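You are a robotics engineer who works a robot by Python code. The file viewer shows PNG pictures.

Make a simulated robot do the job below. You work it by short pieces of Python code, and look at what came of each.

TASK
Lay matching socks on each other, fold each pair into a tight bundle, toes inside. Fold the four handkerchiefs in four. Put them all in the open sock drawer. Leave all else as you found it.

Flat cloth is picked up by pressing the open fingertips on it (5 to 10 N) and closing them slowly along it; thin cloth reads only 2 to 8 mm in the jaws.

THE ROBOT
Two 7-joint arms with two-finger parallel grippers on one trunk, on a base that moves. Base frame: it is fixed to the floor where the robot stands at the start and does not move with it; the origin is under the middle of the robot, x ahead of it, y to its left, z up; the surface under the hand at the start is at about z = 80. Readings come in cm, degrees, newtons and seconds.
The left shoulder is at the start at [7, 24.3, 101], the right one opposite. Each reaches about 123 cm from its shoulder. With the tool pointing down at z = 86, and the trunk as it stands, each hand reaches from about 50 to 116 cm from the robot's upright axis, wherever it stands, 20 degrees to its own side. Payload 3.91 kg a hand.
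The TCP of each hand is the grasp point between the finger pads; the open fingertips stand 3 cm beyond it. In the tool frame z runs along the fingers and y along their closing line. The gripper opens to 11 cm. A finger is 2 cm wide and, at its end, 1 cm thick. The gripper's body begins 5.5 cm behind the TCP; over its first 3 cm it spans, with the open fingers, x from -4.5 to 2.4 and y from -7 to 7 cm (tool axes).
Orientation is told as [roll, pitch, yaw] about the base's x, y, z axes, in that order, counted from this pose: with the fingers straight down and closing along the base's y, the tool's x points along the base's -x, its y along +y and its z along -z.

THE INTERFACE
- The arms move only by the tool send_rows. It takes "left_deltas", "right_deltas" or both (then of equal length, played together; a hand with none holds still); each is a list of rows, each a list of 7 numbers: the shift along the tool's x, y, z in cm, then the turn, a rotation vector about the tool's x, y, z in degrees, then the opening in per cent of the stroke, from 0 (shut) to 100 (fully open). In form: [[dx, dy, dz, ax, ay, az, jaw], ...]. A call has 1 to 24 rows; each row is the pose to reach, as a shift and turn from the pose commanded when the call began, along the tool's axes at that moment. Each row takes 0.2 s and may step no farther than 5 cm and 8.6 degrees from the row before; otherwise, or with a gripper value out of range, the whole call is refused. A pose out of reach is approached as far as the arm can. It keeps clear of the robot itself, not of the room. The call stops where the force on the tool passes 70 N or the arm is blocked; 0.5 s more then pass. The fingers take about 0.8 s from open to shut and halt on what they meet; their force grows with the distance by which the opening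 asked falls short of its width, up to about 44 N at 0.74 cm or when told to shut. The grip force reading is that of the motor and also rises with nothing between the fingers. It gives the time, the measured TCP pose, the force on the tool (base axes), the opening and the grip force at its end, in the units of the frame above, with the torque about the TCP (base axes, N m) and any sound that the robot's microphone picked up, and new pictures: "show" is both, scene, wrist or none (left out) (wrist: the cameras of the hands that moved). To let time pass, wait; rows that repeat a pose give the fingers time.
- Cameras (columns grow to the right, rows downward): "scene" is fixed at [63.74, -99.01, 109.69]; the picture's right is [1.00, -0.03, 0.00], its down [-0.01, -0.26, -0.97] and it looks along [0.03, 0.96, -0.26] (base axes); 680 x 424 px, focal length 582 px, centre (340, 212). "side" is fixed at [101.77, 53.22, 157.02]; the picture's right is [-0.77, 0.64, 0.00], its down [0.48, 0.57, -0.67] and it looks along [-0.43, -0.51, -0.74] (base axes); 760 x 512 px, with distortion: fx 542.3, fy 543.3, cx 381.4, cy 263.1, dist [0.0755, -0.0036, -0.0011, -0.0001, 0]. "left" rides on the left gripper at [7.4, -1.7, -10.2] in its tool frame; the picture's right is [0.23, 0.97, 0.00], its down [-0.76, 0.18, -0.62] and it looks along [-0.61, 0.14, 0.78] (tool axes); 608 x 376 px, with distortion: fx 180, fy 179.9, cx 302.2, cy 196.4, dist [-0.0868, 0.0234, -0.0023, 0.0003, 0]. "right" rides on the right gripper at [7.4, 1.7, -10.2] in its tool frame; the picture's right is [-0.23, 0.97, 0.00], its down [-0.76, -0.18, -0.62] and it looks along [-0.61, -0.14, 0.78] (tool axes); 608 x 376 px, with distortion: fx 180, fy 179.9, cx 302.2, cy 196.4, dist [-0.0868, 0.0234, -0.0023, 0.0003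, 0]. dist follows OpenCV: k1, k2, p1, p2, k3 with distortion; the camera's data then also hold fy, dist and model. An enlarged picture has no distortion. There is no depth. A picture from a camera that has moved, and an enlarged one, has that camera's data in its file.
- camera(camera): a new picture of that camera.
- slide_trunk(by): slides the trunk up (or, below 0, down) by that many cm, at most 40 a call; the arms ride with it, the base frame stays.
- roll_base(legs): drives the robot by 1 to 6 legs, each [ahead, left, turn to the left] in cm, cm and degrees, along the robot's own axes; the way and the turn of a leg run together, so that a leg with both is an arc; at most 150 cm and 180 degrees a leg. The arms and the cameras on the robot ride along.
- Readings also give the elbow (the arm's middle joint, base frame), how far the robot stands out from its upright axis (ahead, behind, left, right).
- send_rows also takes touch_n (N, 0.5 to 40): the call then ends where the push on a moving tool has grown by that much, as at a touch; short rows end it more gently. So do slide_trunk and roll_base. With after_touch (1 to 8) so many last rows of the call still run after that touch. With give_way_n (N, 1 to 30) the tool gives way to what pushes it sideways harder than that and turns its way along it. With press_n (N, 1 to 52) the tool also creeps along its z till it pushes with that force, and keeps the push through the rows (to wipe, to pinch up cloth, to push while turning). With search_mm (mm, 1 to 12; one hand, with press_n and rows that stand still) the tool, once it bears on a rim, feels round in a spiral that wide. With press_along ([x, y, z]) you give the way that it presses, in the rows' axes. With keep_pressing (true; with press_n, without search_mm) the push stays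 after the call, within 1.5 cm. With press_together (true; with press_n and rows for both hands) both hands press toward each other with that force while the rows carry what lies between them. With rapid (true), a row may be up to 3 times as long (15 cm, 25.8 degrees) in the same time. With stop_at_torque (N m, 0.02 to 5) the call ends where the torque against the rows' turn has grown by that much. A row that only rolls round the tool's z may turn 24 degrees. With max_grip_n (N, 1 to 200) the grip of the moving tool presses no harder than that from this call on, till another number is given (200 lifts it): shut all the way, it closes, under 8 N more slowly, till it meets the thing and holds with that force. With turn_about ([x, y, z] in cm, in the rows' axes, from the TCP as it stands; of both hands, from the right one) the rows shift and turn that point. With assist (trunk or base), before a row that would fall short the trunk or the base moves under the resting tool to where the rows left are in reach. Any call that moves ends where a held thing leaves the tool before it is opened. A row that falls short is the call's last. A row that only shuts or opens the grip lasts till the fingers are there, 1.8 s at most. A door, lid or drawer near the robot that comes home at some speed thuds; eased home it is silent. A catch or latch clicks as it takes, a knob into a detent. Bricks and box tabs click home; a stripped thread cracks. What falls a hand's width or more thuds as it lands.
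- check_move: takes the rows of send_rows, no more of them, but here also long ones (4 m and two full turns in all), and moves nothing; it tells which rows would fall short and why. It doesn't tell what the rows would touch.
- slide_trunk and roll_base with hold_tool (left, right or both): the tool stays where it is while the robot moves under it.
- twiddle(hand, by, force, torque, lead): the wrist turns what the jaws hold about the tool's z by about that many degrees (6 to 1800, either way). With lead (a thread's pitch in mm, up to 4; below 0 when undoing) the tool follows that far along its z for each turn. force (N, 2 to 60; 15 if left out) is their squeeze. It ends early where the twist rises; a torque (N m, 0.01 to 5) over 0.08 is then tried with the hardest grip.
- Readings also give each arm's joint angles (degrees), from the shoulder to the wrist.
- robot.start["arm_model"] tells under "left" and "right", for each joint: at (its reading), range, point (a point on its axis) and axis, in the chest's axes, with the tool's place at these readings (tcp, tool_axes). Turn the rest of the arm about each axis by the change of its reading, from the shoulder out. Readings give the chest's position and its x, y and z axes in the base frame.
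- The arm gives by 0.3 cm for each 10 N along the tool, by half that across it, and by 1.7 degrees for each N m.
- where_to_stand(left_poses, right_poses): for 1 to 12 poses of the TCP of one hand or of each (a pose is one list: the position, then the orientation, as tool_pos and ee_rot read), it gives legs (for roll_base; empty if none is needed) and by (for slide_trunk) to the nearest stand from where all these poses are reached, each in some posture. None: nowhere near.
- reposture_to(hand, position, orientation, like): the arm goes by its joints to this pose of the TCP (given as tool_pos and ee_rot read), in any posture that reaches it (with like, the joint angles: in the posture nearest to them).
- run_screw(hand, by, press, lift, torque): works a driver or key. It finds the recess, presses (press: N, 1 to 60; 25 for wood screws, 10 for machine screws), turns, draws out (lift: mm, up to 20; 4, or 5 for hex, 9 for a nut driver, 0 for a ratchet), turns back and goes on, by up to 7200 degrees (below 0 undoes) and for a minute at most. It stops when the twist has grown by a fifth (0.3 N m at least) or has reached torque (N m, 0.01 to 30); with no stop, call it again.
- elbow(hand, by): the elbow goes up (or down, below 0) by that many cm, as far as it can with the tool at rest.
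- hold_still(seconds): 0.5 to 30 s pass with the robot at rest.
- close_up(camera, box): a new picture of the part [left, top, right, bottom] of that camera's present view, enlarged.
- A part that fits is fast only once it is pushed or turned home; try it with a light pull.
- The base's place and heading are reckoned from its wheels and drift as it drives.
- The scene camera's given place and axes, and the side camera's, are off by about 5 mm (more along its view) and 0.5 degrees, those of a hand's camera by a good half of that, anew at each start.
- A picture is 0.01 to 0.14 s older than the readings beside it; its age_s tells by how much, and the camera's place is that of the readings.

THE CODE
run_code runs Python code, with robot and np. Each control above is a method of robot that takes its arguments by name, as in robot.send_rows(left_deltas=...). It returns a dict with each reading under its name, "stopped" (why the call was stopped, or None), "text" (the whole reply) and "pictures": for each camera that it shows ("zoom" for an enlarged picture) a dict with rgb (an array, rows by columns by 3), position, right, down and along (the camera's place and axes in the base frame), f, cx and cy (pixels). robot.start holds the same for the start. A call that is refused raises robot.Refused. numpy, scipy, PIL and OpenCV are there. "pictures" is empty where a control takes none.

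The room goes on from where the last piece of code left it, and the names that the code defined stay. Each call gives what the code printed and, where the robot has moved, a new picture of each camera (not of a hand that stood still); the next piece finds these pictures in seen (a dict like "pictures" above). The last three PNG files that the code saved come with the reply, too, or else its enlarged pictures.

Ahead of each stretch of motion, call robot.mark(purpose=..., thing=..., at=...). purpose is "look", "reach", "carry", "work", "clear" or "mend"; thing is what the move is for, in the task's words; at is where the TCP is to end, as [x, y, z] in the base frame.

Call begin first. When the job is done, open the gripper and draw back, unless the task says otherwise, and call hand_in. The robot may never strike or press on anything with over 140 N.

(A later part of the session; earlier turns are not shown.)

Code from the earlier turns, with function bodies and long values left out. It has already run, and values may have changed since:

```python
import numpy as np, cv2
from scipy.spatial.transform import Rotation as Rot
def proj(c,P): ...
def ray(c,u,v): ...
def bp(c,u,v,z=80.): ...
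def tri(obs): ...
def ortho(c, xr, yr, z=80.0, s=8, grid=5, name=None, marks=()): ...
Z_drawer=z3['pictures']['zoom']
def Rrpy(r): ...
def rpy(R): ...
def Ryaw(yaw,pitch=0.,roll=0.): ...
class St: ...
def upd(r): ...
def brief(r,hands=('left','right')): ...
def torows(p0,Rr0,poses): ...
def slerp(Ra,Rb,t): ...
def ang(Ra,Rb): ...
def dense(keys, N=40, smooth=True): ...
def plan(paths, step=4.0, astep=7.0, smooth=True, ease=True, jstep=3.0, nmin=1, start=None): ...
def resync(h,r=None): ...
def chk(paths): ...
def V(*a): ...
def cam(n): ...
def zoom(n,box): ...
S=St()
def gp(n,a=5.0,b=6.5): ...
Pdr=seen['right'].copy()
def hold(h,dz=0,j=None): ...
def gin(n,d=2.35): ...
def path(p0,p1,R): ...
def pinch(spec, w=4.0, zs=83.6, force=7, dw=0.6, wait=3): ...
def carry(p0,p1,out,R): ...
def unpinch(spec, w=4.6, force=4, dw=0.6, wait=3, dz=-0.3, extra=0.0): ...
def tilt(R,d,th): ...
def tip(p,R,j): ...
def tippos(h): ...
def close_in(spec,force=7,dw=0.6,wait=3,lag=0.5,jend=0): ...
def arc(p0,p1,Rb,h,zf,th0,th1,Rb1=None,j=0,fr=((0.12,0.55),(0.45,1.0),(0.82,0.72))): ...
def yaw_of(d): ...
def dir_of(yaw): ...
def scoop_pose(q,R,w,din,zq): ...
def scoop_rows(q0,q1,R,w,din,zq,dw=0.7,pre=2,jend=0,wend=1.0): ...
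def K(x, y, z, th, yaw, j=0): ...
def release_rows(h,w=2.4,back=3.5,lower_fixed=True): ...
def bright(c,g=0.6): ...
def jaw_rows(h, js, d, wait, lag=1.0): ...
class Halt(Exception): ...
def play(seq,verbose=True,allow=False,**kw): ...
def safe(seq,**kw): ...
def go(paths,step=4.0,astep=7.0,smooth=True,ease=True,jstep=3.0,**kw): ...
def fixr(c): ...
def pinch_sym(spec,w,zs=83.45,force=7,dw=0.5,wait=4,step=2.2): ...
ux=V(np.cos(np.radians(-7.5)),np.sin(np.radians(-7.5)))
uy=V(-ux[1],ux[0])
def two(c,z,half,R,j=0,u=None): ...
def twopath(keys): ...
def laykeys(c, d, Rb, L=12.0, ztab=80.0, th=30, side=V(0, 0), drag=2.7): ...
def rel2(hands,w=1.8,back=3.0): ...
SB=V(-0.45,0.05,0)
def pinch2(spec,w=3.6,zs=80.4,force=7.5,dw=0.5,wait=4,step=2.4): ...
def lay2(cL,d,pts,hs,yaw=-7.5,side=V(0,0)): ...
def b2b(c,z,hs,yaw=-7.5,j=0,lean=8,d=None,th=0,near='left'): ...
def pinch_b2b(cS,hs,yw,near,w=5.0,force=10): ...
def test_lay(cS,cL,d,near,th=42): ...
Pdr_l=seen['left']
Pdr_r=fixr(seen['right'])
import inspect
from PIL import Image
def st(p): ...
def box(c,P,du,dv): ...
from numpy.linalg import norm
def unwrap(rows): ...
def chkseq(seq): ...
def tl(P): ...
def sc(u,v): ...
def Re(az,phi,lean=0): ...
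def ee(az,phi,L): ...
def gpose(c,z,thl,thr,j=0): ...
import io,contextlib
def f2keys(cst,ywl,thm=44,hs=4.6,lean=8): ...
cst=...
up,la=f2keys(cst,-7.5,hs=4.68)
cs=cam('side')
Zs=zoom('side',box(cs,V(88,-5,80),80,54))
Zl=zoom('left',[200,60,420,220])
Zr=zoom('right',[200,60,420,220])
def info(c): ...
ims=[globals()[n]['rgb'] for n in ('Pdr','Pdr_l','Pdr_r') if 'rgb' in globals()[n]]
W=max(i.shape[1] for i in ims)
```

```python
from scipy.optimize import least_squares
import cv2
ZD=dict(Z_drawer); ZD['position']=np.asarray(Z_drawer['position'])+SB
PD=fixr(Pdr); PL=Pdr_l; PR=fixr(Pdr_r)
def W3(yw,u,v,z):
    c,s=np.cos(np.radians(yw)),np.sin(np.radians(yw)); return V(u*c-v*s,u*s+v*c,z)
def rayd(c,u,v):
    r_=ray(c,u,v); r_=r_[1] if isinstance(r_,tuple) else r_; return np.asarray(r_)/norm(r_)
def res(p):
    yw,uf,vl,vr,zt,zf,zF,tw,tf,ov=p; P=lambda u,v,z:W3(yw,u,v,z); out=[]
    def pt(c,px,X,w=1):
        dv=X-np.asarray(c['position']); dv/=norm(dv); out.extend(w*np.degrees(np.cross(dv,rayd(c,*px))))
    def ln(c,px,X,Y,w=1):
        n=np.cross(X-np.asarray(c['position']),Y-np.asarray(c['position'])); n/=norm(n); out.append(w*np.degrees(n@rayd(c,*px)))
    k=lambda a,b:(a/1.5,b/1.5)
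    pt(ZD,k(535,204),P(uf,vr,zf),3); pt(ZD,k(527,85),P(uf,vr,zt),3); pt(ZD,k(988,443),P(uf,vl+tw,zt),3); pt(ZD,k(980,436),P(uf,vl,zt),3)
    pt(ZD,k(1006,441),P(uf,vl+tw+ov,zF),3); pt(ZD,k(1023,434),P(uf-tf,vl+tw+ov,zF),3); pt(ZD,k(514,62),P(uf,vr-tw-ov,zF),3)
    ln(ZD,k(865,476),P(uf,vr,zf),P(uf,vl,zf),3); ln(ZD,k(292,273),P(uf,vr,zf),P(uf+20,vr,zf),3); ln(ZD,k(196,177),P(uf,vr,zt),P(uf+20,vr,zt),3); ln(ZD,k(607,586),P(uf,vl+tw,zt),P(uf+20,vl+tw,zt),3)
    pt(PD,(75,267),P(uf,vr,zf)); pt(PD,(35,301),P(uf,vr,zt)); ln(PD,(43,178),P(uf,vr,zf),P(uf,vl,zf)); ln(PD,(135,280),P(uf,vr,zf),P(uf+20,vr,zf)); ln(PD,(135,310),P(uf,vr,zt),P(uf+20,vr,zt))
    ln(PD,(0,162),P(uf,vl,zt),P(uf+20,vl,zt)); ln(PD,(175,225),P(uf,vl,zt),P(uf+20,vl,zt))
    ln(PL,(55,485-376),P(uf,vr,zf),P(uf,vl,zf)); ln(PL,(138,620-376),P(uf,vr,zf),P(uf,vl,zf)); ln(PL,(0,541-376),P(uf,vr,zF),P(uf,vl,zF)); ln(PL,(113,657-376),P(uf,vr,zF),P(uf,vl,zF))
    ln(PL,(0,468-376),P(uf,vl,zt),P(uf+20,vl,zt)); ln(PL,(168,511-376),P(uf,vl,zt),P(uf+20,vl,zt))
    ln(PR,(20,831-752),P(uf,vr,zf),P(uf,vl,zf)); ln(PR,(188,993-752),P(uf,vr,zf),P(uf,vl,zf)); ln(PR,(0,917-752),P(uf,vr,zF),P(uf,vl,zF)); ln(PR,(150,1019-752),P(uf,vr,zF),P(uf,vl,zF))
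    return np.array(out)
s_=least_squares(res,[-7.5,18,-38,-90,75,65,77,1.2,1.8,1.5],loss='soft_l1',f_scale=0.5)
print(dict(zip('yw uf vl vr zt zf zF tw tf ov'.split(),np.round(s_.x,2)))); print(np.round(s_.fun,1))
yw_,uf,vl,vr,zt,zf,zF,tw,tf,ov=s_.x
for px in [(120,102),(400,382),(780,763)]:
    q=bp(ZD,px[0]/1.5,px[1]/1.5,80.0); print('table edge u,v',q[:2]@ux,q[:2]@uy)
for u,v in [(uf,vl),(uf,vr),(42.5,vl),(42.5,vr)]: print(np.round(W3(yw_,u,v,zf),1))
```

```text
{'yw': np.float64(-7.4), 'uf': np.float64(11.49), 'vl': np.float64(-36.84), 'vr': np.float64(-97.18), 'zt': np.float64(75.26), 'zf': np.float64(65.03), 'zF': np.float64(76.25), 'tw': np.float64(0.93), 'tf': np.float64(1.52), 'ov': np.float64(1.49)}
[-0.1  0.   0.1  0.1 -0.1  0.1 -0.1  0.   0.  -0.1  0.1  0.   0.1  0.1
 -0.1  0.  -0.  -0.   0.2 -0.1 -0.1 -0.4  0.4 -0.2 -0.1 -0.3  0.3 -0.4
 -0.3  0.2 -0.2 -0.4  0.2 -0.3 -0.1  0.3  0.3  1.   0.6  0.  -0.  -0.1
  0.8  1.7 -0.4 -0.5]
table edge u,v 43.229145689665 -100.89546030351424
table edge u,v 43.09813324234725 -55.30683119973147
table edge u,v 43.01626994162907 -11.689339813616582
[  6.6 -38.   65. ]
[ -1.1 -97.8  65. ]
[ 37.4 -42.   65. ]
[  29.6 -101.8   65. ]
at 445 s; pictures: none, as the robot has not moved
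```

```python
am=robot.start['arm_model']['right']
print(am if not isinstance(am,dict) else {k:(v if k!='joints' else [(j['at'],j['range'],j['point']) for j in v]) for k,v in am.items()})
print(S.q)
def Wt(u,v,z): return V(*(u*ux+v*uy),z)
def tq(paths,step=6,astep=15):
    b_=io.StringIO()
    with contextlib.redirect_stdout(b_): ok=chkseq(plan(paths,step,astep))
    return ok,b_.getvalue()[:230].replace('\n',' ')
def route(yw): 
    return [tip(V(78,-18,98),tilt(Ryaw(-7.5),uy,15),0),tip(V(62,-42,100),Ryaw(-7.5+(yw+7.5)*0.4),0),tip(V(42,-60,98),Ryaw(-7.5+(yw+7.5)*0.8),0)]
for yw,sg in ((-7.5,-1),(-187.5,-1),(-187.5,1)):
    for u in (21,35):
        for vs in ((-42,-60) if sg<0 else (-93,-75)):
            ks=route(yw)+[tip(Wt(u,vs,90),Ryaw(yw),0),tip(Wt(u,vs,78),Ryaw(yw),0),tip(Wt(u,vs+sg*10,72),tilt(Ryaw(yw),-sg*uy,18),0),tip(Wt(u,vs+sg*19,66.5),tilt(Ryaw(yw),-sg*uy,42),0)]
            print(yw,sg,u,vs,tq({'right':ks}))
```

```text
{'at': [119.62, 62.09, -102.08, 110.47, -72.51, 98.29, -131.78], 'range': [[-66.0, 170.0], [-23.0, 147.0], [-147.0, 147.0], [2.0, 144.0], [-164.0, 164.0], [-115.0, 115.0], [-172.0, 172.0]], 'point': [[6.15, -15.53, 0.14], [6.15, -24.19, 0.14], [12.71, -38.52, 3.96], [31.21, -70.27, 13.8], [44.22, -60.96, 17.41], [66.53, -35.91, 22.63], [66.61, -35.92, 17.13]], 'axis': [[0.0, -1.0, 0.0006], [0.5016, -0.0005, -0.8651], [0.4049, -0.8835, 0.2353], [-0.3305, 0.0985, 0.9386], [0.6571, 0.7379, 0.1539], [-0.7455, 0.6664, -0.0123], [0.0158, -0.0008, -0.9999]], 'slides': [False, False, False, False, False, False, False], 'tcp': [66.83, -35.93, 3.64], 'tool_axes': [[-0.9999, 0.0002, -0.0158], [0.0002, 1.0, -0.0008], [0.0158, -0.0008, -0.9999]]}
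{'left': [98.6, -13.1, -116.2, 43.0, 90.6, -114.0, -135.8], 'right': [97.4, 49.8, -102.8, 104.4, -69.2, 40.3, -124.8]}
-7.5 -1 21 -42 (False, 'CHECK: right hand would fall short: row 1, 2, 3, 4, 5, 6, 7, 8, 9, 10, 11, 12, 13, 16, 17, 18, 19, 20, 21, 22, 23, 24 (row 1: the arm would meet the other arm; short by 2.4 cm and 3.0 degrees; another posture of the arm reaches th')
-7.5 -1 21 -60 (False, 'CHECK: right hand would fall short: row 1, 2, 3, 4, 5, 6, 7, 8, 9, 10, 11, 12, 13, 18, 19, 20, 21, 22, 23, 24 (row 1: the arm would meet the other arm; short by 2.5 cm and 3.0 degrees; another posture of the arm reaches the last p')
-7.5 -1 35 -42 (False, 'CHECK: right hand would fall short: row 1, 2, 3, 4, 5, 6, 7, 8, 9, 10, 11, 12, 13, 14, 17, 18, 19, 20, 21, 24 (row 1: the arm would meet the other arm; short by 2.4 cm and 3.0 degrees; another posture of the arm reaches the last p')
-7.5 -1 35 -60 (False, 'CHECK: right hand would fall short: row 1, 2, 3, 4, 5, 6, 7, 8, 9, 10, 11, 12, 13, 20, 21, 22, 23 (row 1: the arm would meet the other arm; short by 2.5 cm and 3.0 degrees; another posture of the arm reaches the last pose; with as')
-187.5 -1 21 -42 (False, 'CHECK: right hand would fall short: row 1, 2, 3, 4, 5, 6, 7, 8, 9, 10, 11, 12, 16, 17, 18, 19, 20, 21, 22, 23 (row 1: the arm would meet the other arm; short by 2.5 cm and 3.0 degrees; another posture of the arm reaches the last p')
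-187.5 -1 21 -60 (False, 'CHECK: right hand would fall short: row 1, 2, 3, 4, 5, 6, 7, 8, 9, 10, 11, 12, 19, 20, 21 (row 1: the arm would meet the other arm; short by 2.5 cm and 3.0 degrees; another posture of the arm reaches the last pose; with assist the')
-187.5 -1 35 -42 (False, 'CHECK: right hand would fall short: row 1, 2, 3, 4, 5, 6, 7, 8, 9, 10, 11, 12, 13, 16, 17, 18, 19, 20, 21 (row 1: the arm would meet the other arm; short by 2.4 cm and 3.0 degrees; another posture of the arm reaches the last pose;')
-187.5 -1 35 -60 (False, 'CHECK: right hand would fall short: row 1, 2, 3, 4, 5, 6, 7, 8, 9, 10, 11, 12, 13 (row 1: the arm would meet the other arm; short by 2.5 cm and 3.0 degrees; another posture of the arm reaches the last pose; with assist the robot l')
-187.5 1 21 -93 (False, 'CHECK: right hand would fall short: row 1, 2, 3, 4, 5, 6, 7, 8, 9, 10, 11 (row 1: the arm would meet the other arm; short by 2.5 cm and 3.0 degrees; another posture of the arm reaches the last pose; with assist the robot looks for')
-187.5 1 21 -75 (False, 'CHECK: right hand would fall short: row 1, 2, 3, 4, 5, 6, 7, 8, 9, 10, 11, 12, 22, 23, 24 (row 1: the arm would meet the other arm; short by 2.5 cm and 3.0 degrees; the last pose is in reach with the trunk moved by 20.0 cm; with a')
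-187.5 1 35 -93 (False, 'CHECK: right hand would fall short: row 1, 2, 3, 4, 5, 6, 7, 8, 9, 10, 11 (row 1: the arm would meet the other arm; short by 2.5 cm and 3.0 degrees; another posture of the arm reaches the last pose; with assist the robot looks for')
-187.5 1 35 -75 (False, 'CHECK: right hand would fall short: row 1, 2, 3, 4, 5, 6, 7, 8, 9, 10, 11, 12, 13, 23, 24 (row 1: the arm would meet the other arm; short by 2.5 cm and 3.0 degrees; the last pose is in reach with the trunk moved by 10.0 cm; with a')
at 445 s; pictures: scene, side
```

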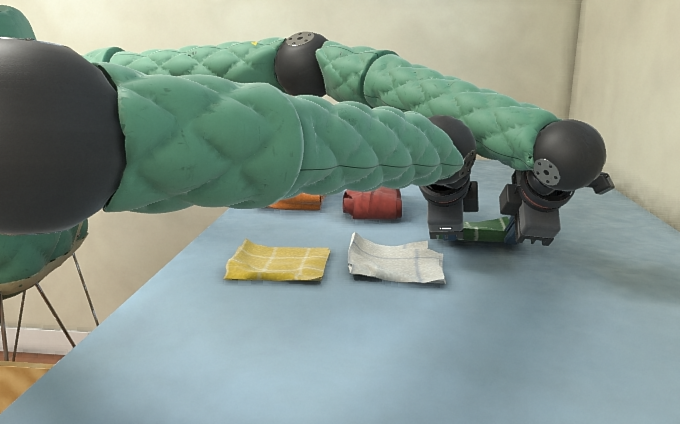

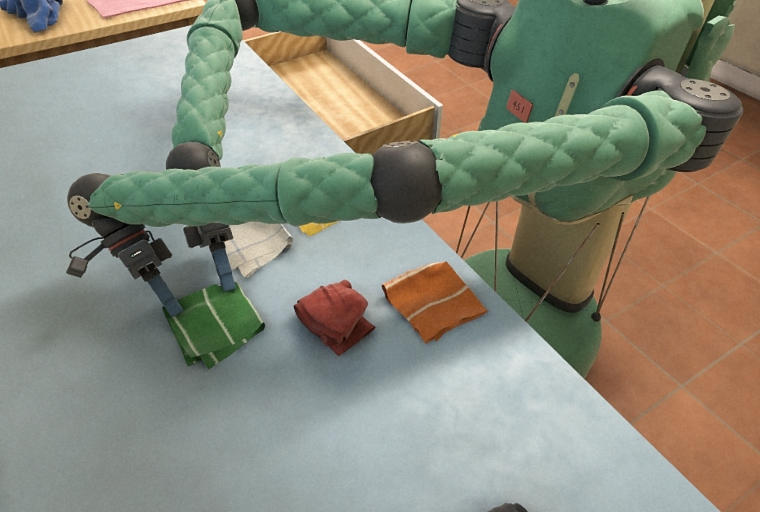

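```python
o,kb=rel2(['left'],w=1.6,back=3.0)
p0,Rl0,_=o['left'][0]; t0=p0+3*Rl0[:,2]
RLw=Ryaw(172.5)
Lk=[tip(t0+V(*(3.6*ux),0.4),tilt(tilt(RLw,-ux,4),uy,41),1.8),tip(t0+V(*(6*ux+1*uy),5),tilt(RLw,uy,28),3),tip(V(96,5,95),tilt(RLw,uy,8),5),tip(V(86,30,97),RLw,8),tip(V(78,48,94),RLw,10.5)]
sq=plan({'left':Lk},4.5,8,start={'left':o['left'][0]}) if False else None
print(tq({'left':[o['left'][0]]+Lk},4,8))
robot.mark(purpose='clear',thing='green handkerchief',at=[78,48,97])
if tq({'left':[o['left'][0]]+Lk},4,8)[0]:
    play(o,verbose=False)
    go({'left':Lk},step=4.5,astep=8)
cs=cam('side'); cs['position']=np.asarray(cs['position'])+SB
Zs=zoom('side',box(cs,V(88,-5,80),80,54)); Image.fromarray(Zs['rgb']).save('a2.png')
```

```text
(True, '')
t=450.6 stop=None
  L p=[77.97, 48.12, 96.93] rot=[0.2, -0.1, 172.6] F=[0.0, -0.7, -0.1] w=10.52 g=0.1
  left joints allow a turn about the tool's z of: [10.0, -330.0]
at 451 s; pictures: scene, left, side, a2.png
```

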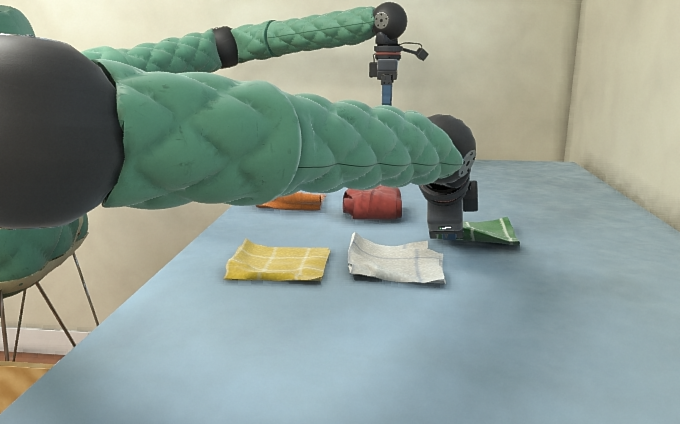

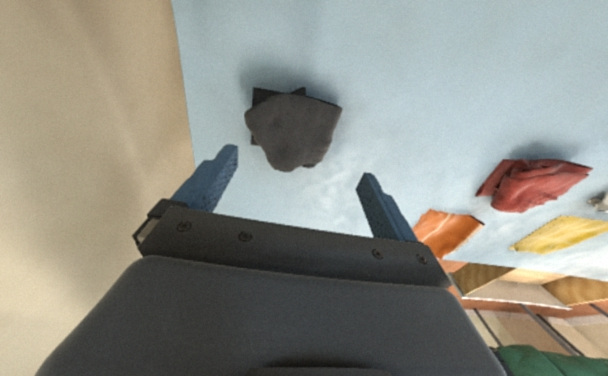

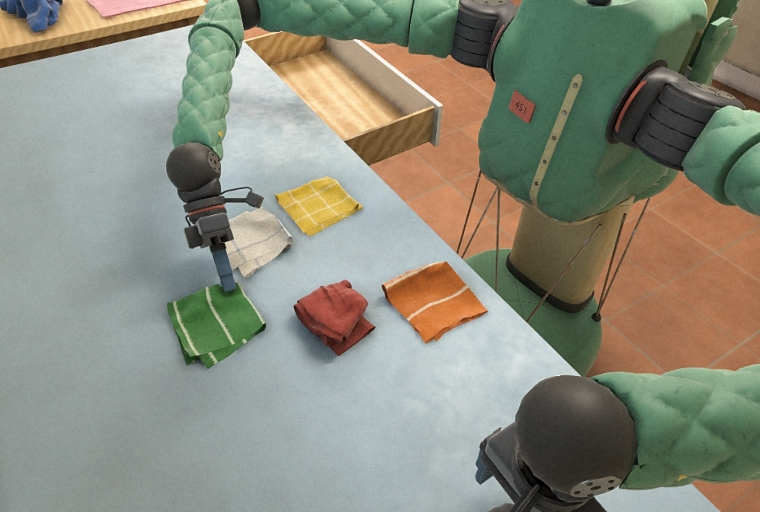

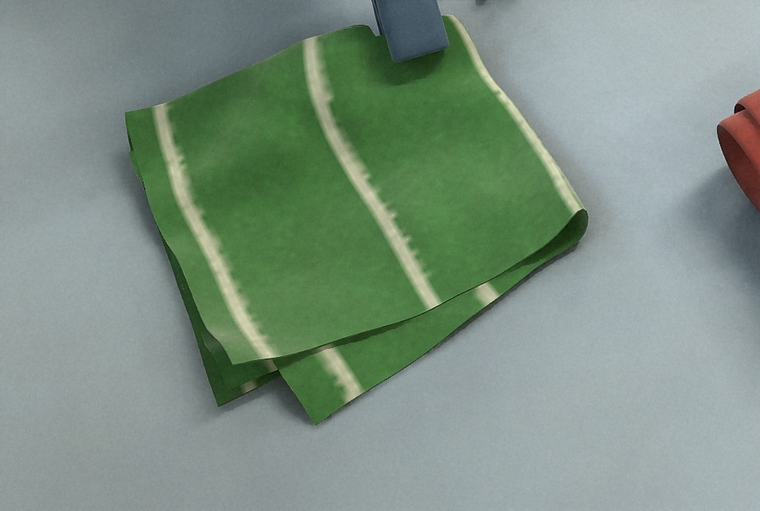

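```python
def az(a): return V(np.cos(np.radians(a)),np.sin(np.radians(a)))
def RH(psi,rho,th):
    R=Ryaw(psi-90)
    if rho: R=tilt(R,az(psi+90),rho)
    if th: R=tilt(R,az(psi),th)
    return R
print(ang(RH(82.5,-8,44),S.R['right']))
t0=tippos('right')
ks=[tip(t0+V(0.8,0.8,3.5),RH(72,2,38),0),tip(t0+V(3.5,3,11),RH(50,18,18),0),tip(t0+V(5,3,19),RH(22,30,3),0),tip(V(80,-20,104),RH(-20,37,0),0),tip(V(68,-37,104),RH(-65,37,0),0),tip(V(61,-47,103),RH(-90,37,0),0)]
print(tq({'right':ks},4,8))
robot.mark(purpose='carry',thing='green handkerchief',at=list(np.round(ks[-1][0],1)))
go({'right':ks},step=4,astep=8)
robot.hold_still(seconds=0.8)
csn=cam('scene'); cs=cam('side')
Zc=zoom('scene',box(csn,V(61,-47,95),200,125)); Image.fromarray(Zc['rgb']).resize((1020,636),Image.LANCZOS).save('a1.png')
Zs=zoom('side',box(cs,V(61,-47,95),75,50)); Image.fromarray(Zs['rgb']).save('a2.png')
Zr=zoom('right',[200,60,400,220]); Image.fromarray(Zr['rgb']).save('a3.png')
```

```text
0.45512928905124966
(True, '')
t=456.8 stop=None
  R p=[59.37, -46.97, 105.46] rot=[0.1, 36.5, -179.7] F=[0.8, 1.3, 0.3] w=0.4 g=8.6
  right joints allow a turn about the tool's z of: [120.0, -210.0]
at 458 s; pictures: scene, right, side, a1.png, a2.png, a3.png
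```

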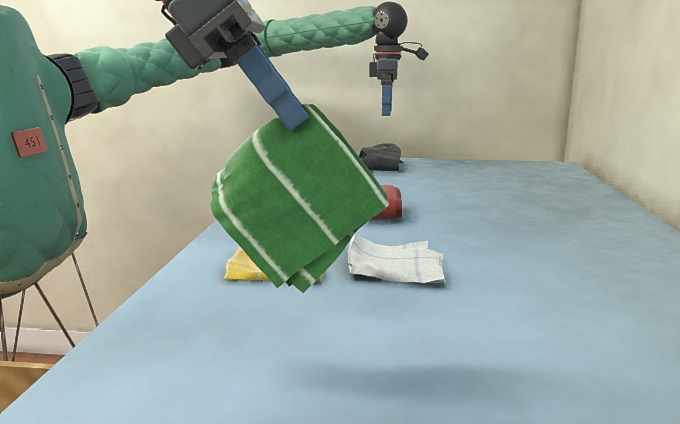

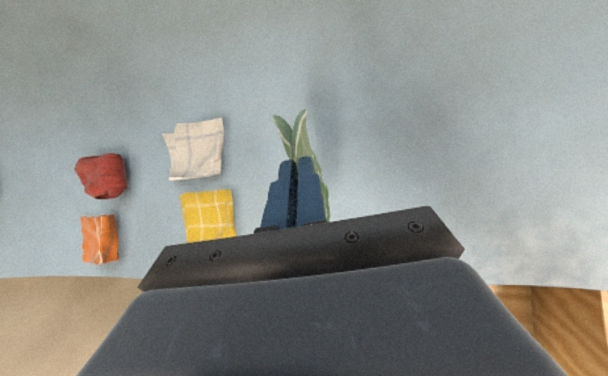

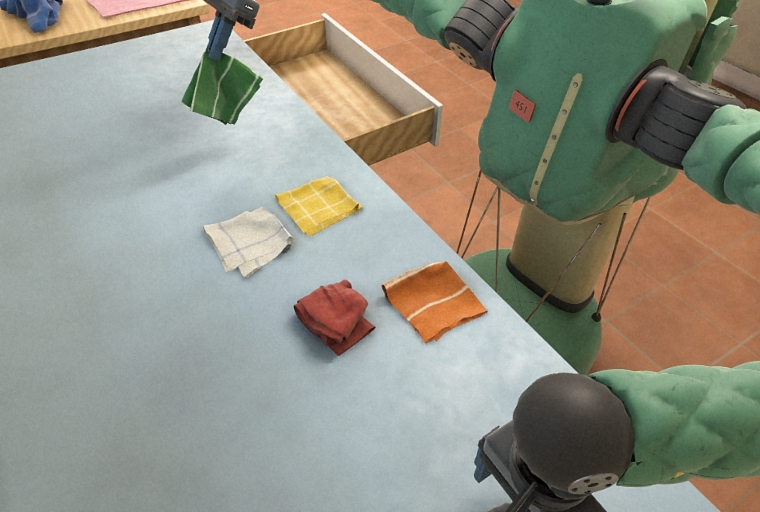

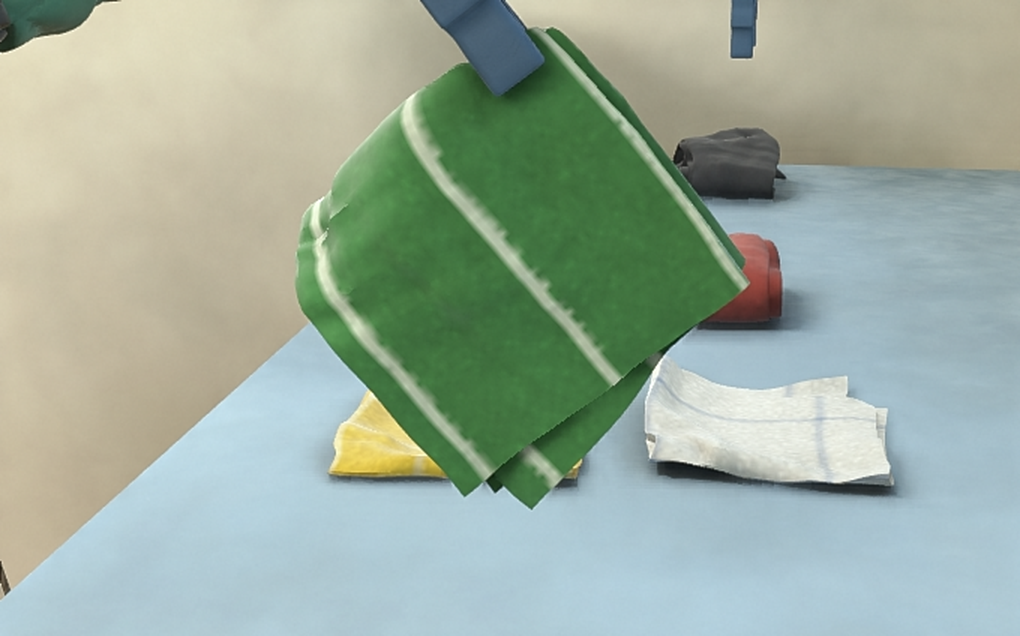

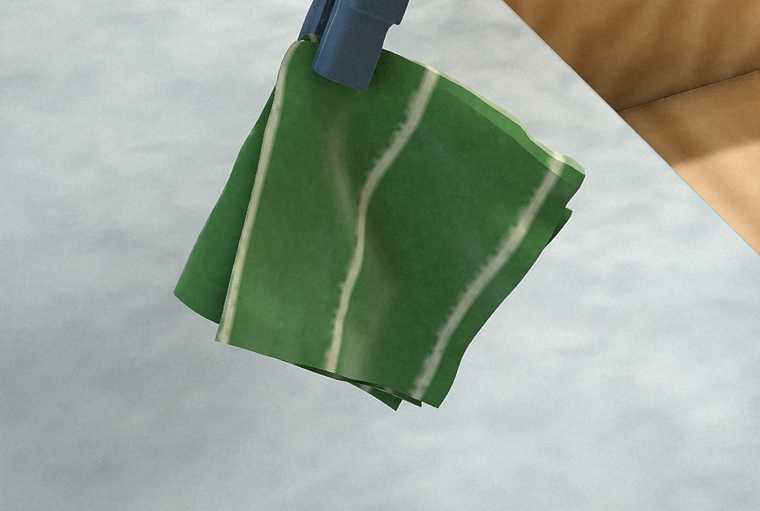

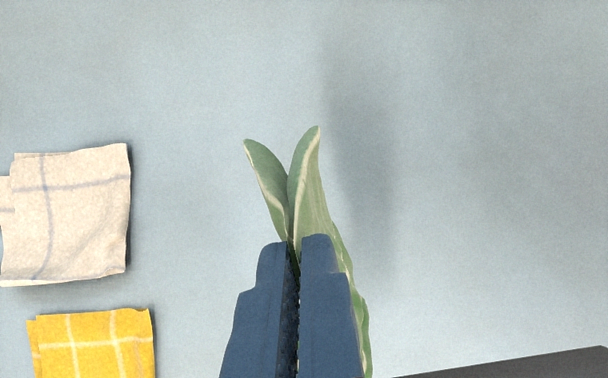

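```python
def boxpts(x0,x1,y0,y1,z0,z1,n=4):
    g=np.array(np.meshgrid(np.linspace(x0,x1,n),np.linspace(y0,y1,n),np.linspace(z0,z1,n))).reshape(3,-1).T; return g
def handpts(h,w):
    sy=1 if h=='right' else -1
    P=[('body',boxpts(-4.5,2.4,-7,7,-14,-8.5,6),0),('cam',boxpts(5.2,9.8,sy*1.7-2,sy*1.7+2,-15.6,-11,3),0),('brk',np.array([[7,sy*1.7,-17],[5,sy*1.5,-19]]),1.2),
       ('fing',boxpts(-1.2,1.2,-w/2-1.7,w/2+1.7,-8.5,-3,3),0),('wrist',np.array([[0,0,-15.],[0,0,-17.5]]),4.3),('ball',np.array([[0,0,-22.]]),6.0)]
    return P
ENV={'table':((43,125),(-104,70),(76,80)),'front':((9.9,11.5),(-99.7,-34.3),(62,76.3)),'near':((10,80),(-36.85,-35.9),(63,75.3)),'far':((10,80),(-98.1,-97.2),(63,75.3)),'floor':((10,80),(-98,-36),(63,65))}
def clear(poses,h='right',verbose=True):
    worst={}
    for i,(p,R,w) in enumerate(poses):
        t=p+3*R[:,2]
        for nm,pts,rad in handpts(h,w):
            X=t+pts@R.T; Q=np.c_[X[:,:2]@ux,X[:,:2]@uy,X[:,2]]
            for en,b in ENV.items():
                b=np.array(b,float); dd=np.maximum(b[:,0]-Q,Q-b[:,1]); ds=(norm(np.maximum(dd,0),axis=1)+np.minimum(dd.max(1),0)-rad).min()
                if ds<worst.get(en,(99,))[0]: worst[en]=(round(float(ds),1),nm,i)
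    if verbose: print(worst)
    return worst
def corner_lay(u0,v0,phi0=15,L=16.3,zf=65.0):
    ks=[]
    for q,h,f,rho,th in [(-0.8,L+6,0,37,0),(0,L+1.0,0,37,0),(2.8,L-0.6,0.25,37,2),(6.8,L-3.4,0.65,37,8),(11.2,9,0.95,32,18),(15.6,4.8,1,21,30),(19.0,1.5,1,10,40)]:
        phi=phi0+(45-phi0)*f; psi=-187.5+phi+(37-rho)
        ks.append(tip(Wt(u0+q*0.707,v0+q*0.707,zf+h),RH(psi,rho,th),0))
    return ks
lk=corner_lay(14.8,-87.8)
via=[tip(V(42,-64,103),RH(-125,37,0),0),tip(Wt(22,-84,97),RH(-160,37,0),0)]
sq=plan({'right':via+lk},3,7)
clear(sq['right']); print(tq({'right':via+lk},4,8))
print([np.round(k[0],1) for k in lk])
```

```text
{'table': (4.7, 'cam', 37), 'front': (4.7, 'body', 32), 'near': (18.4, 'ball', 37), 'far': (14.0, 'fing', 27), 'floor': (2.5, 'fing', 37)}
(False, 'CHECK: right hand would fall short: row 15, 16, 17, 18, 19, 20, 21, 22, 23, 24 (row 15: joint 2, 6 at its end (1 is at the shoulder); short by 1.6 cm and 1.0 degrees; another posture of the arm reaches the last pose; with assist t')
[array([  2.3, -87.7,  89.7]), array([  3. , -87.2,  84.7]), array([  5. , -85.5,  83.1]), array([  8.1, -83.1,  80.3]), array([ 11.6, -80.4,  76.4]), array([ 15.6, -77.7,  72.2]), array([ 18.6, -75.5,  68.8])]
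at 458 s; pictures: scene, side
```

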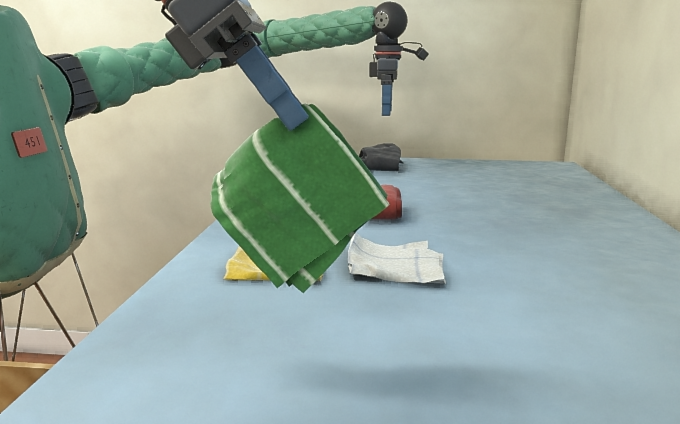

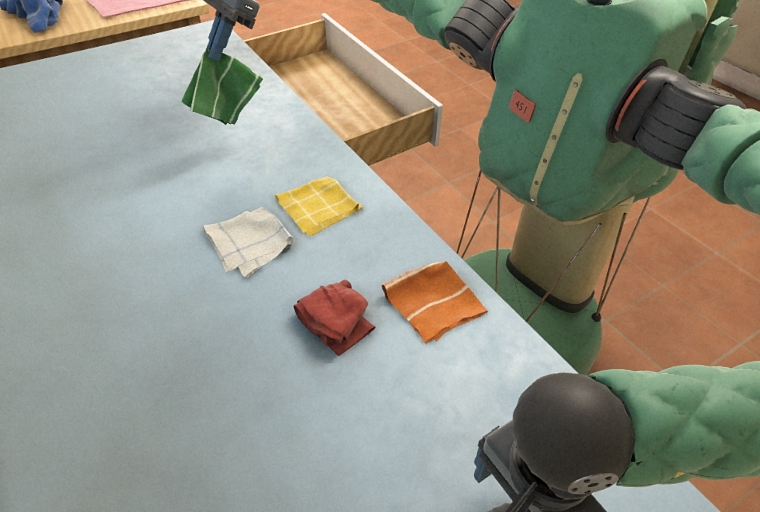

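```python
r=robot.hold_still(seconds=0.5) if False else robot.camera(camera='scene')
print({k:v for k,v in r.items() if k not in ('pictures','text')})
def Rz(a): return Rot.from_euler('z',a,degrees=True).as_matrix()
def toR(poses,dx,dy,dyaw,dz):
    M=Rz(-dyaw); return [(M@(p-V(dx,dy,dz)),M@R,j) for p,R,j in poses]
def mid_lay(u0,v0,flip=False,L=11.0,zf=65.0):
    ks=[]
    for q,h,th in [(-0.5,L+14,0),(0,L+1.0,0),(2.8,L-0.5,2),(6.5,L-3,12),(10.5,4.8,28),(14.5,1.5,40)]:
        R=tilt(Ryaw(-7.5 if flip else -187.5),-uy,th) if th else Ryaw(-7.5 if flip else -187.5)
        ks.append(tip(Wt(u0,v0+q,zf+h),R,0))
    return ks
import re
def short(t):
    m=re.search(r'row (\d+): ([^;]*); short by ([^;]*);',t); return (m.group(1),m.group(2)[:22],m.group(3)) if m else t[:60]
routes={'g':[tip(Wt(35,-70,103),RH(-140,37,0),0)]+lk,
        'w':[tip(Wt(35,-60,103),RH(-140,37,0),0)]+corner_lay(13.8,-70.5,5),
        'y':[tip(Wt(50,-60,100),Ryaw(-100),0),tip(Wt(42,-80,100),Ryaw(-30),0)]+mid_lay(37,-94.5,True),
        'o':[tip(Wt(50,-50,100),Ryaw(-100),0),tip(Wt(42,-65,100),Ryaw(-30),0)]+mid_lay(37,-77,True),
        'b':[tip(Wt(40,-50,100),Ryaw(-187.5),0),tip(Wt(19,-46,85),Ryaw(-187.5),8),tip(Wt(19,-46,66),Ryaw(-187.5),8)]}
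for cand in [(0,0,0,20),(0,0,-20,0),(-15,0,0,0),(-15,0,-15,0),(-20,0,-20,0),(-15,0,-15,15),(-25,0,-25,0)]:
    out=[]
    for k,ps in routes.items():
        ok,t=tq({'right':toR(ps,*cand)},4,10); out.append((k,'ok' if ok else short(t)))
    print(cand,out)
```

```text
{'stopped': None, 'taken': ''}
(0, 0, 0, 20) [('g', 'ok'), ('w', ('5', 'joint 4 at its end (1 ', '4.1 cm and 5.0 degrees')), ('y', ('15', 'joint 7 at its end (1 ', '1.8 cm and 2.0 degrees')), ('o', ('17', 'joint 7 at its end (1 ', '4.0 cm and 6.0 degrees')), ('b', ('11', 'joint 4, 6 at its end ', '3.8 cm and 0.0 degrees'))]
(0, 0, -20, 0) [('g', 'ok'), ('w', ('5', 'joint 4 at its end (1 ', '2.1 cm and 4.0 degrees')), ('y', ('16', 'joint 7 at its end (1 ', '3.0 cm and 3.0 degrees')), ('o', ('17', 'joint 7 at its end (1 ', '1.0 cm and 2.0 degrees')), ('b', ('8', 'joint 4 at its end (1 ', '1.3 cm and 0.0 degrees'))]
(-15, 0, 0, 0) [('g', 'ok'), ('w', ('11', 'joint 4, 6 at its end ', '2.0 cm and 2.0 degrees')), ('y', ('15', 'joint 7 at its end (1 ', '2.4 cm and 3.0 degrees')), ('o', ('17', 'joint 7 at its end (1 ', '0.6 cm and 1.0 degrees')), ('b', ('10', 'joint 4, 6 at its end ', '3.7 cm and 0.0 degrees'))]
(-15, 0, -15, 0) [('g', 'ok'), ('w', ('10', 'joint 4, 6 at its end ', '1.1 cm and 1.0 degrees')), ('y', ('16', 'joint 7 at its end (1 ', '2.3 cm and 2.0 degrees')), ('o', 'ok'), ('b', ('11', 'joint 4 at its end (1 ', '2.8 cm and 0.0 degrees'))]
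(-20, 0, -20, 0) [('g', 'ok'), ('w', 'ok'), ('y', ('16', 'joint 7 at its end (1 ', '1.7 cm and 2.0 degrees')), ('o', 'ok'), ('b', 'ok')]
(-15, 0, -15, 15) [('g', 'ok'), ('w', ('10', 'joint 4 at its end (1 ', '2.0 cm and 2.0 degrees')), ('y', ('16', 'joint 7 at its end (1 ', '1.9 cm and 2.0 degrees')), ('o', 'ok'), ('b', ('12', 'joint 4 at its end (1 ', '3.9 cm and 0.0 degrees'))]
(-25, 0, -25, 0) [('g', 'ok'), ('w', 'ok'), ('y', ('16', 'joint 7 at its end (1 ', '2.5 cm and 2.0 degrees')), ('o', 'ok'), ('b', 'ok')]
at 458 s; pictures: scene, side
```

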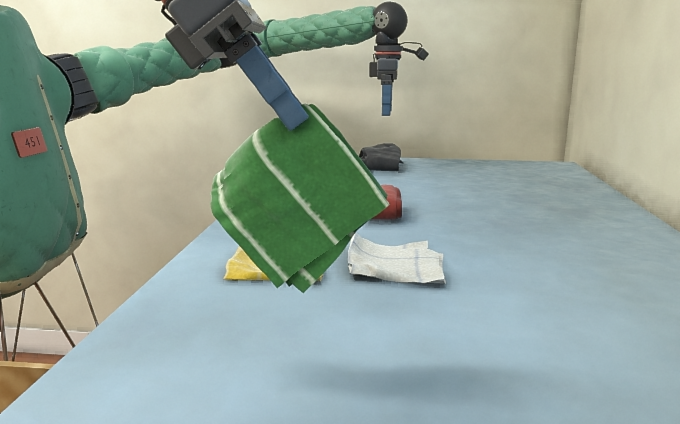

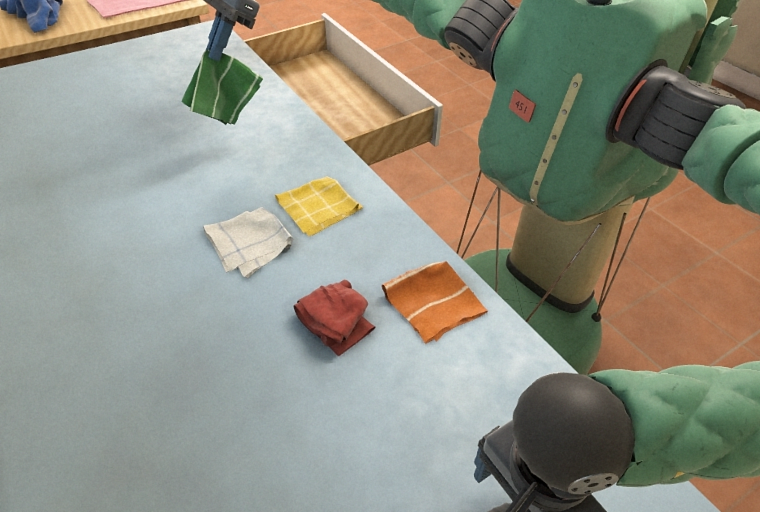

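```python
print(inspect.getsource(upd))
r=robot.hold_still(seconds=0.5); print(r['text'])
def mid_lay(u0,v0,flip=False,L=11.0,zf=65.0,skew=0,rho=0):
    ks=[]
    for q,h,th,f in [(-0.5,L+14,0,1),(0,L+1.0,0,1),(2.8,L-0.5,2,1),(6.5,L-3,12,0.8),(10.5,4.8,28,0.5),(14.5,1.5,40,0.3)]:
        R=Ryaw((-7.5 if flip else -187.5)+skew*f)
        if rho: R=tilt(R,ux,rho)
        if th: R=tilt(R,-uy,th)
        ks.append(tip(Wt(u0,v0+q,zf+h),R,0))
    return ks
def pick(xy,yaw): return [tip(V(xy[0],xy[1]-6,92),tilt(Ryaw(yaw),uy,30),3),tip(V(*xy,81.3),tilt(Ryaw(yaw),uy,45),3),tip(V(xy[0],xy[1]+5,98),Ryaw(yaw),0)]
routes['y']=[tip(Wt(50,-60,100),Ryaw(-100),0),tip(Wt(42,-80,100),Ryaw(-30),0)]+mid_lay(37,-94.5,True,skew=-12,rho=8)
routes['o']=[tip(Wt(50,-50,100),Ryaw(-100),0),tip(Wt(42,-65,100),Ryaw(-30),0)]+mid_lay(37,-77,True,skew=-5,rho=8)
routes['pw']=[tip(V(60,-40,100),Ryaw(-90),3)]+pick((66.5,-26),-7.5)
routes['py']=pick((57,-26),-187.5); routes['po']=pick((57,9),-187.5)
routes['pr']=[tip(V(72,5,95),Ryaw(-187.5),10),tip(V(72,5,81),Ryaw(-187.5),10)]
for cand in [(-20,0,-20,0),(-22,5,-15,0),(-25,5,-10,0),(-28,0,-10,0),(-25,10,0,0),(-28,0,0,0),(-15,12,-20,0)]:
    out=[]
    for k,ps in routes.items():
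        ok,t=tq({'right':toR(ps,*cand)},4,10)
        if not ok: out.append((k,short(t)))
    print(cand,out)
```

```text
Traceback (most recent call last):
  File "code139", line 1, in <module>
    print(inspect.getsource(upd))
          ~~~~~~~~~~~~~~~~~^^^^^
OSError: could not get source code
at 458 s; pictures: none, as the robot has not moved
```

```python
r=robot.hold_still(seconds=0.5); print(r['text'])
def mid_lay(u0,v0,flip=False,L=11.0,zf=65.0,skew=0,rho=0):
    ks=[]
    for q,h,th,f in [(-0.5,L+14,0,1),(0,L+1.0,0,1),(2.8,L-0.5,2,1),(6.5,L-3,12,0.8),(10.5,4.8,28,0.5),(14.5,1.5,40,0.3)]:
        R=Ryaw((-7.5 if flip else -187.5)+skew*f)
        if rho: R=tilt(R,ux,rho)
        if th: R=tilt(R,-uy,th)
        ks.append(tip(Wt(u0,v0+q,zf+h),R,0))
    return ks
def pick(xy,yaw): return [tip(V(xy[0],xy[1]-6,92),tilt(Ryaw(yaw),uy,30),3),tip(V(*xy,81.3),tilt(Ryaw(yaw),uy,45),3),tip(V(xy[0],xy[1]+5,98),Ryaw(yaw),0)]
routes['y']=[tip(Wt(50,-60,100),Ryaw(-100),0),tip(Wt(42,-80,100),Ryaw(-30),0)]+mid_lay(37,-94.5,True,skew=-12,rho=8)
routes['o']=[tip(Wt(50,-50,100),Ryaw(-100),0),tip(Wt(42,-65,100),Ryaw(-30),0)]+mid_lay(37,-77,True,skew=-5,rho=8)
routes['pw']=[tip(V(60,-40,100),Ryaw(-90),3)]+pick((66.5,-26),-7.5)
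routes['py']=pick((57,-26),-187.5); routes['po']=pick((57,9),-187.5)
routes['pr']=[tip(V(72,5,95),Ryaw(-187.5),10),tip(V(72,5,81),Ryaw(-187.5),10)]
for cand in [(-20,0,-20,0),(-22,5,-15,0),(-25,5,-10,0),(-28,0,-10,0),(-25,10,0,0),(-28,0,0,0),(-15,12,-20,0)]:
    out=[]
    for k,ps in routes.items():
        ok,t=tq({'right':toR(ps,*cand)},4,10)
        if not ok: out.append((k,short(t)))
    print(cand,out)
```

```text
t: 458.9
left_tool_pos: [78.0, 47.91, 97.01]
left_ee_rot: [0.1, -0.1, 172.6]
left_force: [-0.1, -0.4, 0.1]
left_mean force: [-0.05, -0.44, 0.04]
left_ft_torque: [0.05, 0.01, 0.0]
left_width: 10.52
left_grip_force: 0.1
left_joint angles: [110.7, 63.1, -101.0, 95.0, 99.8, -96.4, -155.8]
left_elbow: [33.2, 70.8, 110.1]
right_tool_pos: [59.29, -47.0, 105.51]
right_ee_rot: [0.2, 36.5, -179.6]
right_force: [0.7, 1.4, 0.3]
right_mean force: [0.66, 1.29, 0.22]
right_ft_torque: [-0.13, 0.11, -0.09]
right_width: 0.4
right_grip_force: 8.6
right_joint angles: [144.4, 87.5, -118.4, 130.6, -96.5, 81.3, 43.0]
right_elbow: [11.71, -78.1, 104.5]
trunk travel left (down, up): [-45.5, 48.5]
robot x, y, heading: [-0.0, 0.01, -0.2]
stands out: [88.0, 27.0, 80.0, 87.0]
chest position: [0.68, -0.03, 100.93]
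chest axes: [[1.0, 0.0, -0.0068], [0.0, 1.0, 0.0003], [0.0068, -0.0003, 1.0]]
(-20, 0, -20, 0) [('y', ('17', 'joint 7 at its end (1 ', '4.7 cm and 5.0 degrees'))]
(-22, 5, -15, 0) [('y', ('16', 'joint 7 at its end (1 ', '2.7 cm and 2.0 degrees'))]
(-25, 5, -10, 0) [('y', ('16', 'joint 7 at its end (1 ', '3.6 cm and 2.0 degrees'))]
(-28, 0, -10, 0) [('y', ('17', 'joint 7 at its end (1 ', '6.0 cm and 5.0 degrees'))]
(-25, 10, 0, 0) [('y', ('14', 'joint 3, 7 at its end ', '0.8 cm and 1.0 degrees')), ('o', ('17', 'joint 7 at its end (1 ', '3.8 cm and 5.0 degrees'))]
(-28, 0, 0, 0) [('y', ('16', 'joint 7 at its end (1 ', '3.5 cm and 2.0 degrees'))]
(-15, 12, -20, 0) [('y', ('14', 'joint 7 at its end (1 ', '0.4 cm and 1.0 degrees')), ('o', ('17', 'joint 7 at its end (1 ', '4.6 cm and 6.0 degrees'))]
at 459 s; pictures: scene, side
```

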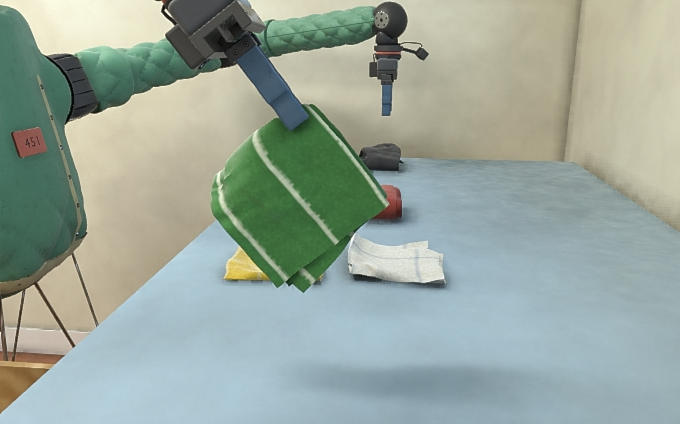

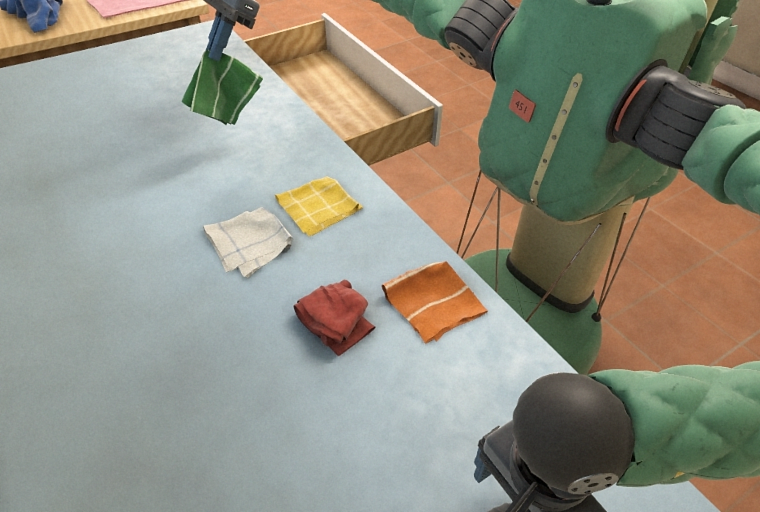

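```python
cs=cam('side')
for px in [(716,78),(758,100),(740,90)]: print('skirting',np.round(bp(cs,*px,0.0),0))
ry=[tip(Wt(50,-60,100),Ryaw(-260),0),tip(Wt(42,-80,100),Ryaw(-340),0)]
for cand in [(-20,0,-20,0),(-22,0,-25,0),(-22,-4,-22,0),(-20,0,-28,0)]:
    out=[]
    for nm,ps in [('y+',ry+mid_lay(37,-94.5,True,skew=5,rho=8)),('y-',routes['y'][:2]+mid_lay(37,-94.5,True,skew=-20,rho=8)),('o+',ry+mid_lay(37,-77,True,skew=8,rho=8)),('o',routes['o']),('po',routes['po']),('pr',routes['pr']),('g',routes['g']),('w',routes['w']),('b',routes['b'])]:
        ok,t=tq({'right':toR(ps,*cand)},4,10)
        if not ok: out.append((nm,short(t)))
    away=toR([tip(Wt(30,-90,105),RH(-140,37,0),0)],*cand)
    for yw in (-7.5,-97.5):
        ps=[tip(V(77,49,90),Ryaw(-60),10),tip(V(77,49,81),Ryaw(-7.5),10),tip(V(70,30,98),Ryaw(-7.5),5),tip(Wt(45,-35,98),Ryaw(yw),5),tip(Wt(34,-45,85),Ryaw(yw),5),tip(Wt(34,-45,66),Ryaw(yw),5)]
        ok,t=tq({'left':toR(ps,*cand),'right':away*6},4,10)
        if not ok: out.append(('L',yw,short(t)))
    print(cand,out)
```

```text
skirting [-211.  -42.    0.]
skirting [-206.  -17.    0.]
skirting [-209.  -28.    0.]
(-20, 0, -20, 0) [('y+', ('24', 'joint 5, 7 at its end ', '0.6 cm and 2.0 degrees')), ('o+', ('16', 'joint 3, 7 at its end ', '2.5 cm and 4.0 degrees'))]
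(-22, 0, -25, 0) [('y+', ('24', 'joint 5, 7 at its end ', '0.9 cm and 2.0 degrees')), ('o+', ('17', 'joint 3, 7 at its end ', '1.7 cm and 3.0 degrees')), ('po', ('23', 'the arm would meet the', '1.0 cm and 2.0 degrees')), ('pr', ('20', 'the arm would meet the', '1.3 cm and 1.0 degrees'))]
(-22, -4, -22, 0) [('y+', ('24', 'joint 5, 7 at its end ', '1.8 cm and 4.0 degrees')), ('o+', ('16', 'joint 3, 7 at its end ', '0.5 cm and 1.0 degrees')), ('po', ('23', 'the arm would meet the', '1.6 cm and 3.0 degrees')), ('pr', ('21', 'the arm would meet the', '3.6 cm and 6.0 degrees'))]
(-20, 0, -28, 0) [('y+', ('24', 'joint 5, 7 at its end ', '0.8 cm and 2.0 degrees')), ('o+', ('17', 'joint 3, 7 at its end ', '1.0 cm and 2.0 degrees')), ('po', ('23', 'the arm would meet the', '0.6 cm and 1.0 degrees')), ('pr', ('19', 'the arm would meet the', '1.7 cm and 1.0 degrees'))]
at 459 s; pictures: scene, side
```

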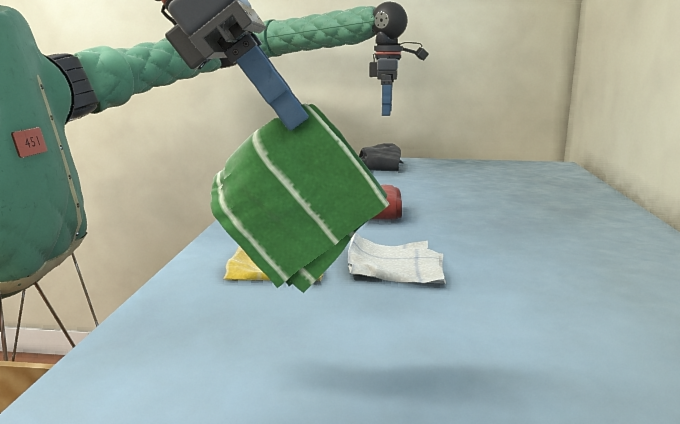

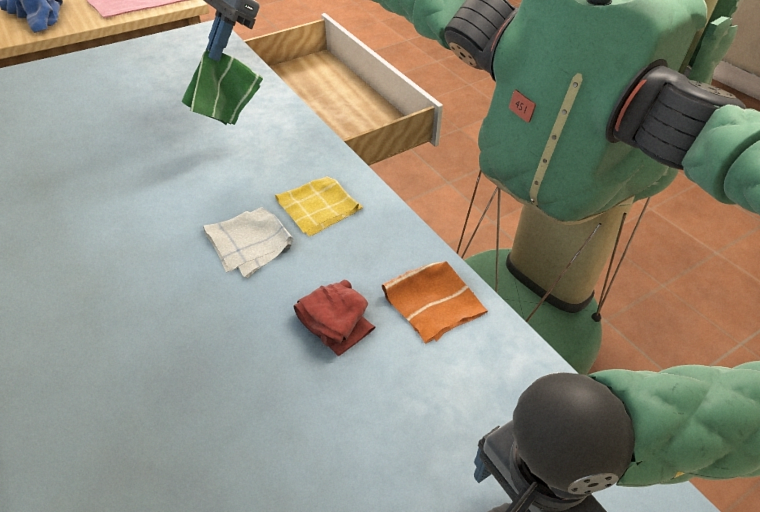

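```python
robot.mark(purpose='carry',thing='green handkerchief',at=[19.5,-62.5,105.5])
r=upd(robot.roll_base(legs=[[-20,0,-20]])); print(r['text'])
for h in ('left','right'): resync(h)
print(S.cp,S.cj)
cs=cam('side'); cs['position']=np.asarray(cs['position'])+SB; cl=cam('left'); cr=fixr(cam('right'))
def overlay(c,name,scale=2,extra=()):
    im=cv2.resize(np.ascontiguousarray(c['rgb']),None,fx=scale,fy=scale,interpolation=cv2.INTER_CUBIC)
    L=[((11.5,-36.85,65),(11.5,-97.2,65)),((11.5,-97.2,65),(43,-97.2,65)),((11.5,-36.85,65),(43,-36.85,65)),((11.5,-97.2,75.3),(43,-97.2,75.3)),((11.5,-36.85,75.3),(43,-36.85,75.3)),((11.5,-34.4,76.25),(11.5,-99.6,76.25)),((43.1,-101,80),(43.1,30,80))]+list(extra)
    for a,b in L:
        for f in np.linspace(0,1,30):
            P=Wt(*(np.array(a)*(1-f)+np.array(b)*f)); dv=P-np.asarray(c['position'])
            if dv@np.asarray(c['along'])<0.4*norm(dv): continue
            u,v=proj(c,P); cv2.circle(im,(int(u*scale),int(v*scale)),2,(255,0,255),-1)
    Image.fromarray(im).save(name)
overlay(cr,'a1.png'); 
ortho(cl,(44,90),(-34,26),z=80.4,s=14,grid=2,name='a2.png');
```

```text
t: 461.1
left_tool_pos: [70.04, 22.7, 96.96]
left_ee_rot: [0.1, -0.1, 153.3]
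left_force: [0.0, -0.6, 0.1]
left_ft_torque: [0.1, 0.0, 0.01]
left_width: 10.52
left_grip_force: 0.0
left_joint angles: [110.7, 63.1, -101.0, 95.0, 99.8, -96.4, -155.8]
left_elbow: [35.3, 59.2, 110.1]
right_tool_pos: [20.99, -60.64, 105.48]
right_ee_rot: [0.3, 36.6, 160.6]
right_force: [1.2, 0.5, 0.3]
right_ft_torque: [-0.03, 0.15, -0.04]
right_width: 0.37
right_grip_force: 8.3
right_joint angles: [144.3, 87.3, -118.4, 130.6, -96.9, 81.3, 43.6]
right_elbow: [-34.2, -74.2, 104.7]
trunk travel left (down, up): [-45.5, 48.5]
robot x, y, heading: [-19.67, 3.51, -19.6]
stands out: [88.0, 27.0, 79.0, 87.0]
chest position: [-18.83, 3.11, 100.92]
chest axes: [[0.9434, -0.3314, -0.0071], [0.3315, 0.9435, 0.0003], [0.0066, -0.0026, 1.0]]
{'left': array([70.04, 22.7 , 96.96]), 'right': array([ 20.99, -60.64, 105.48])} {'left': np.float64(10.5), 'right': np.float64(0.0)}
at 462 s; pictures: scene, right, left, side, a1.png, a2.png
```

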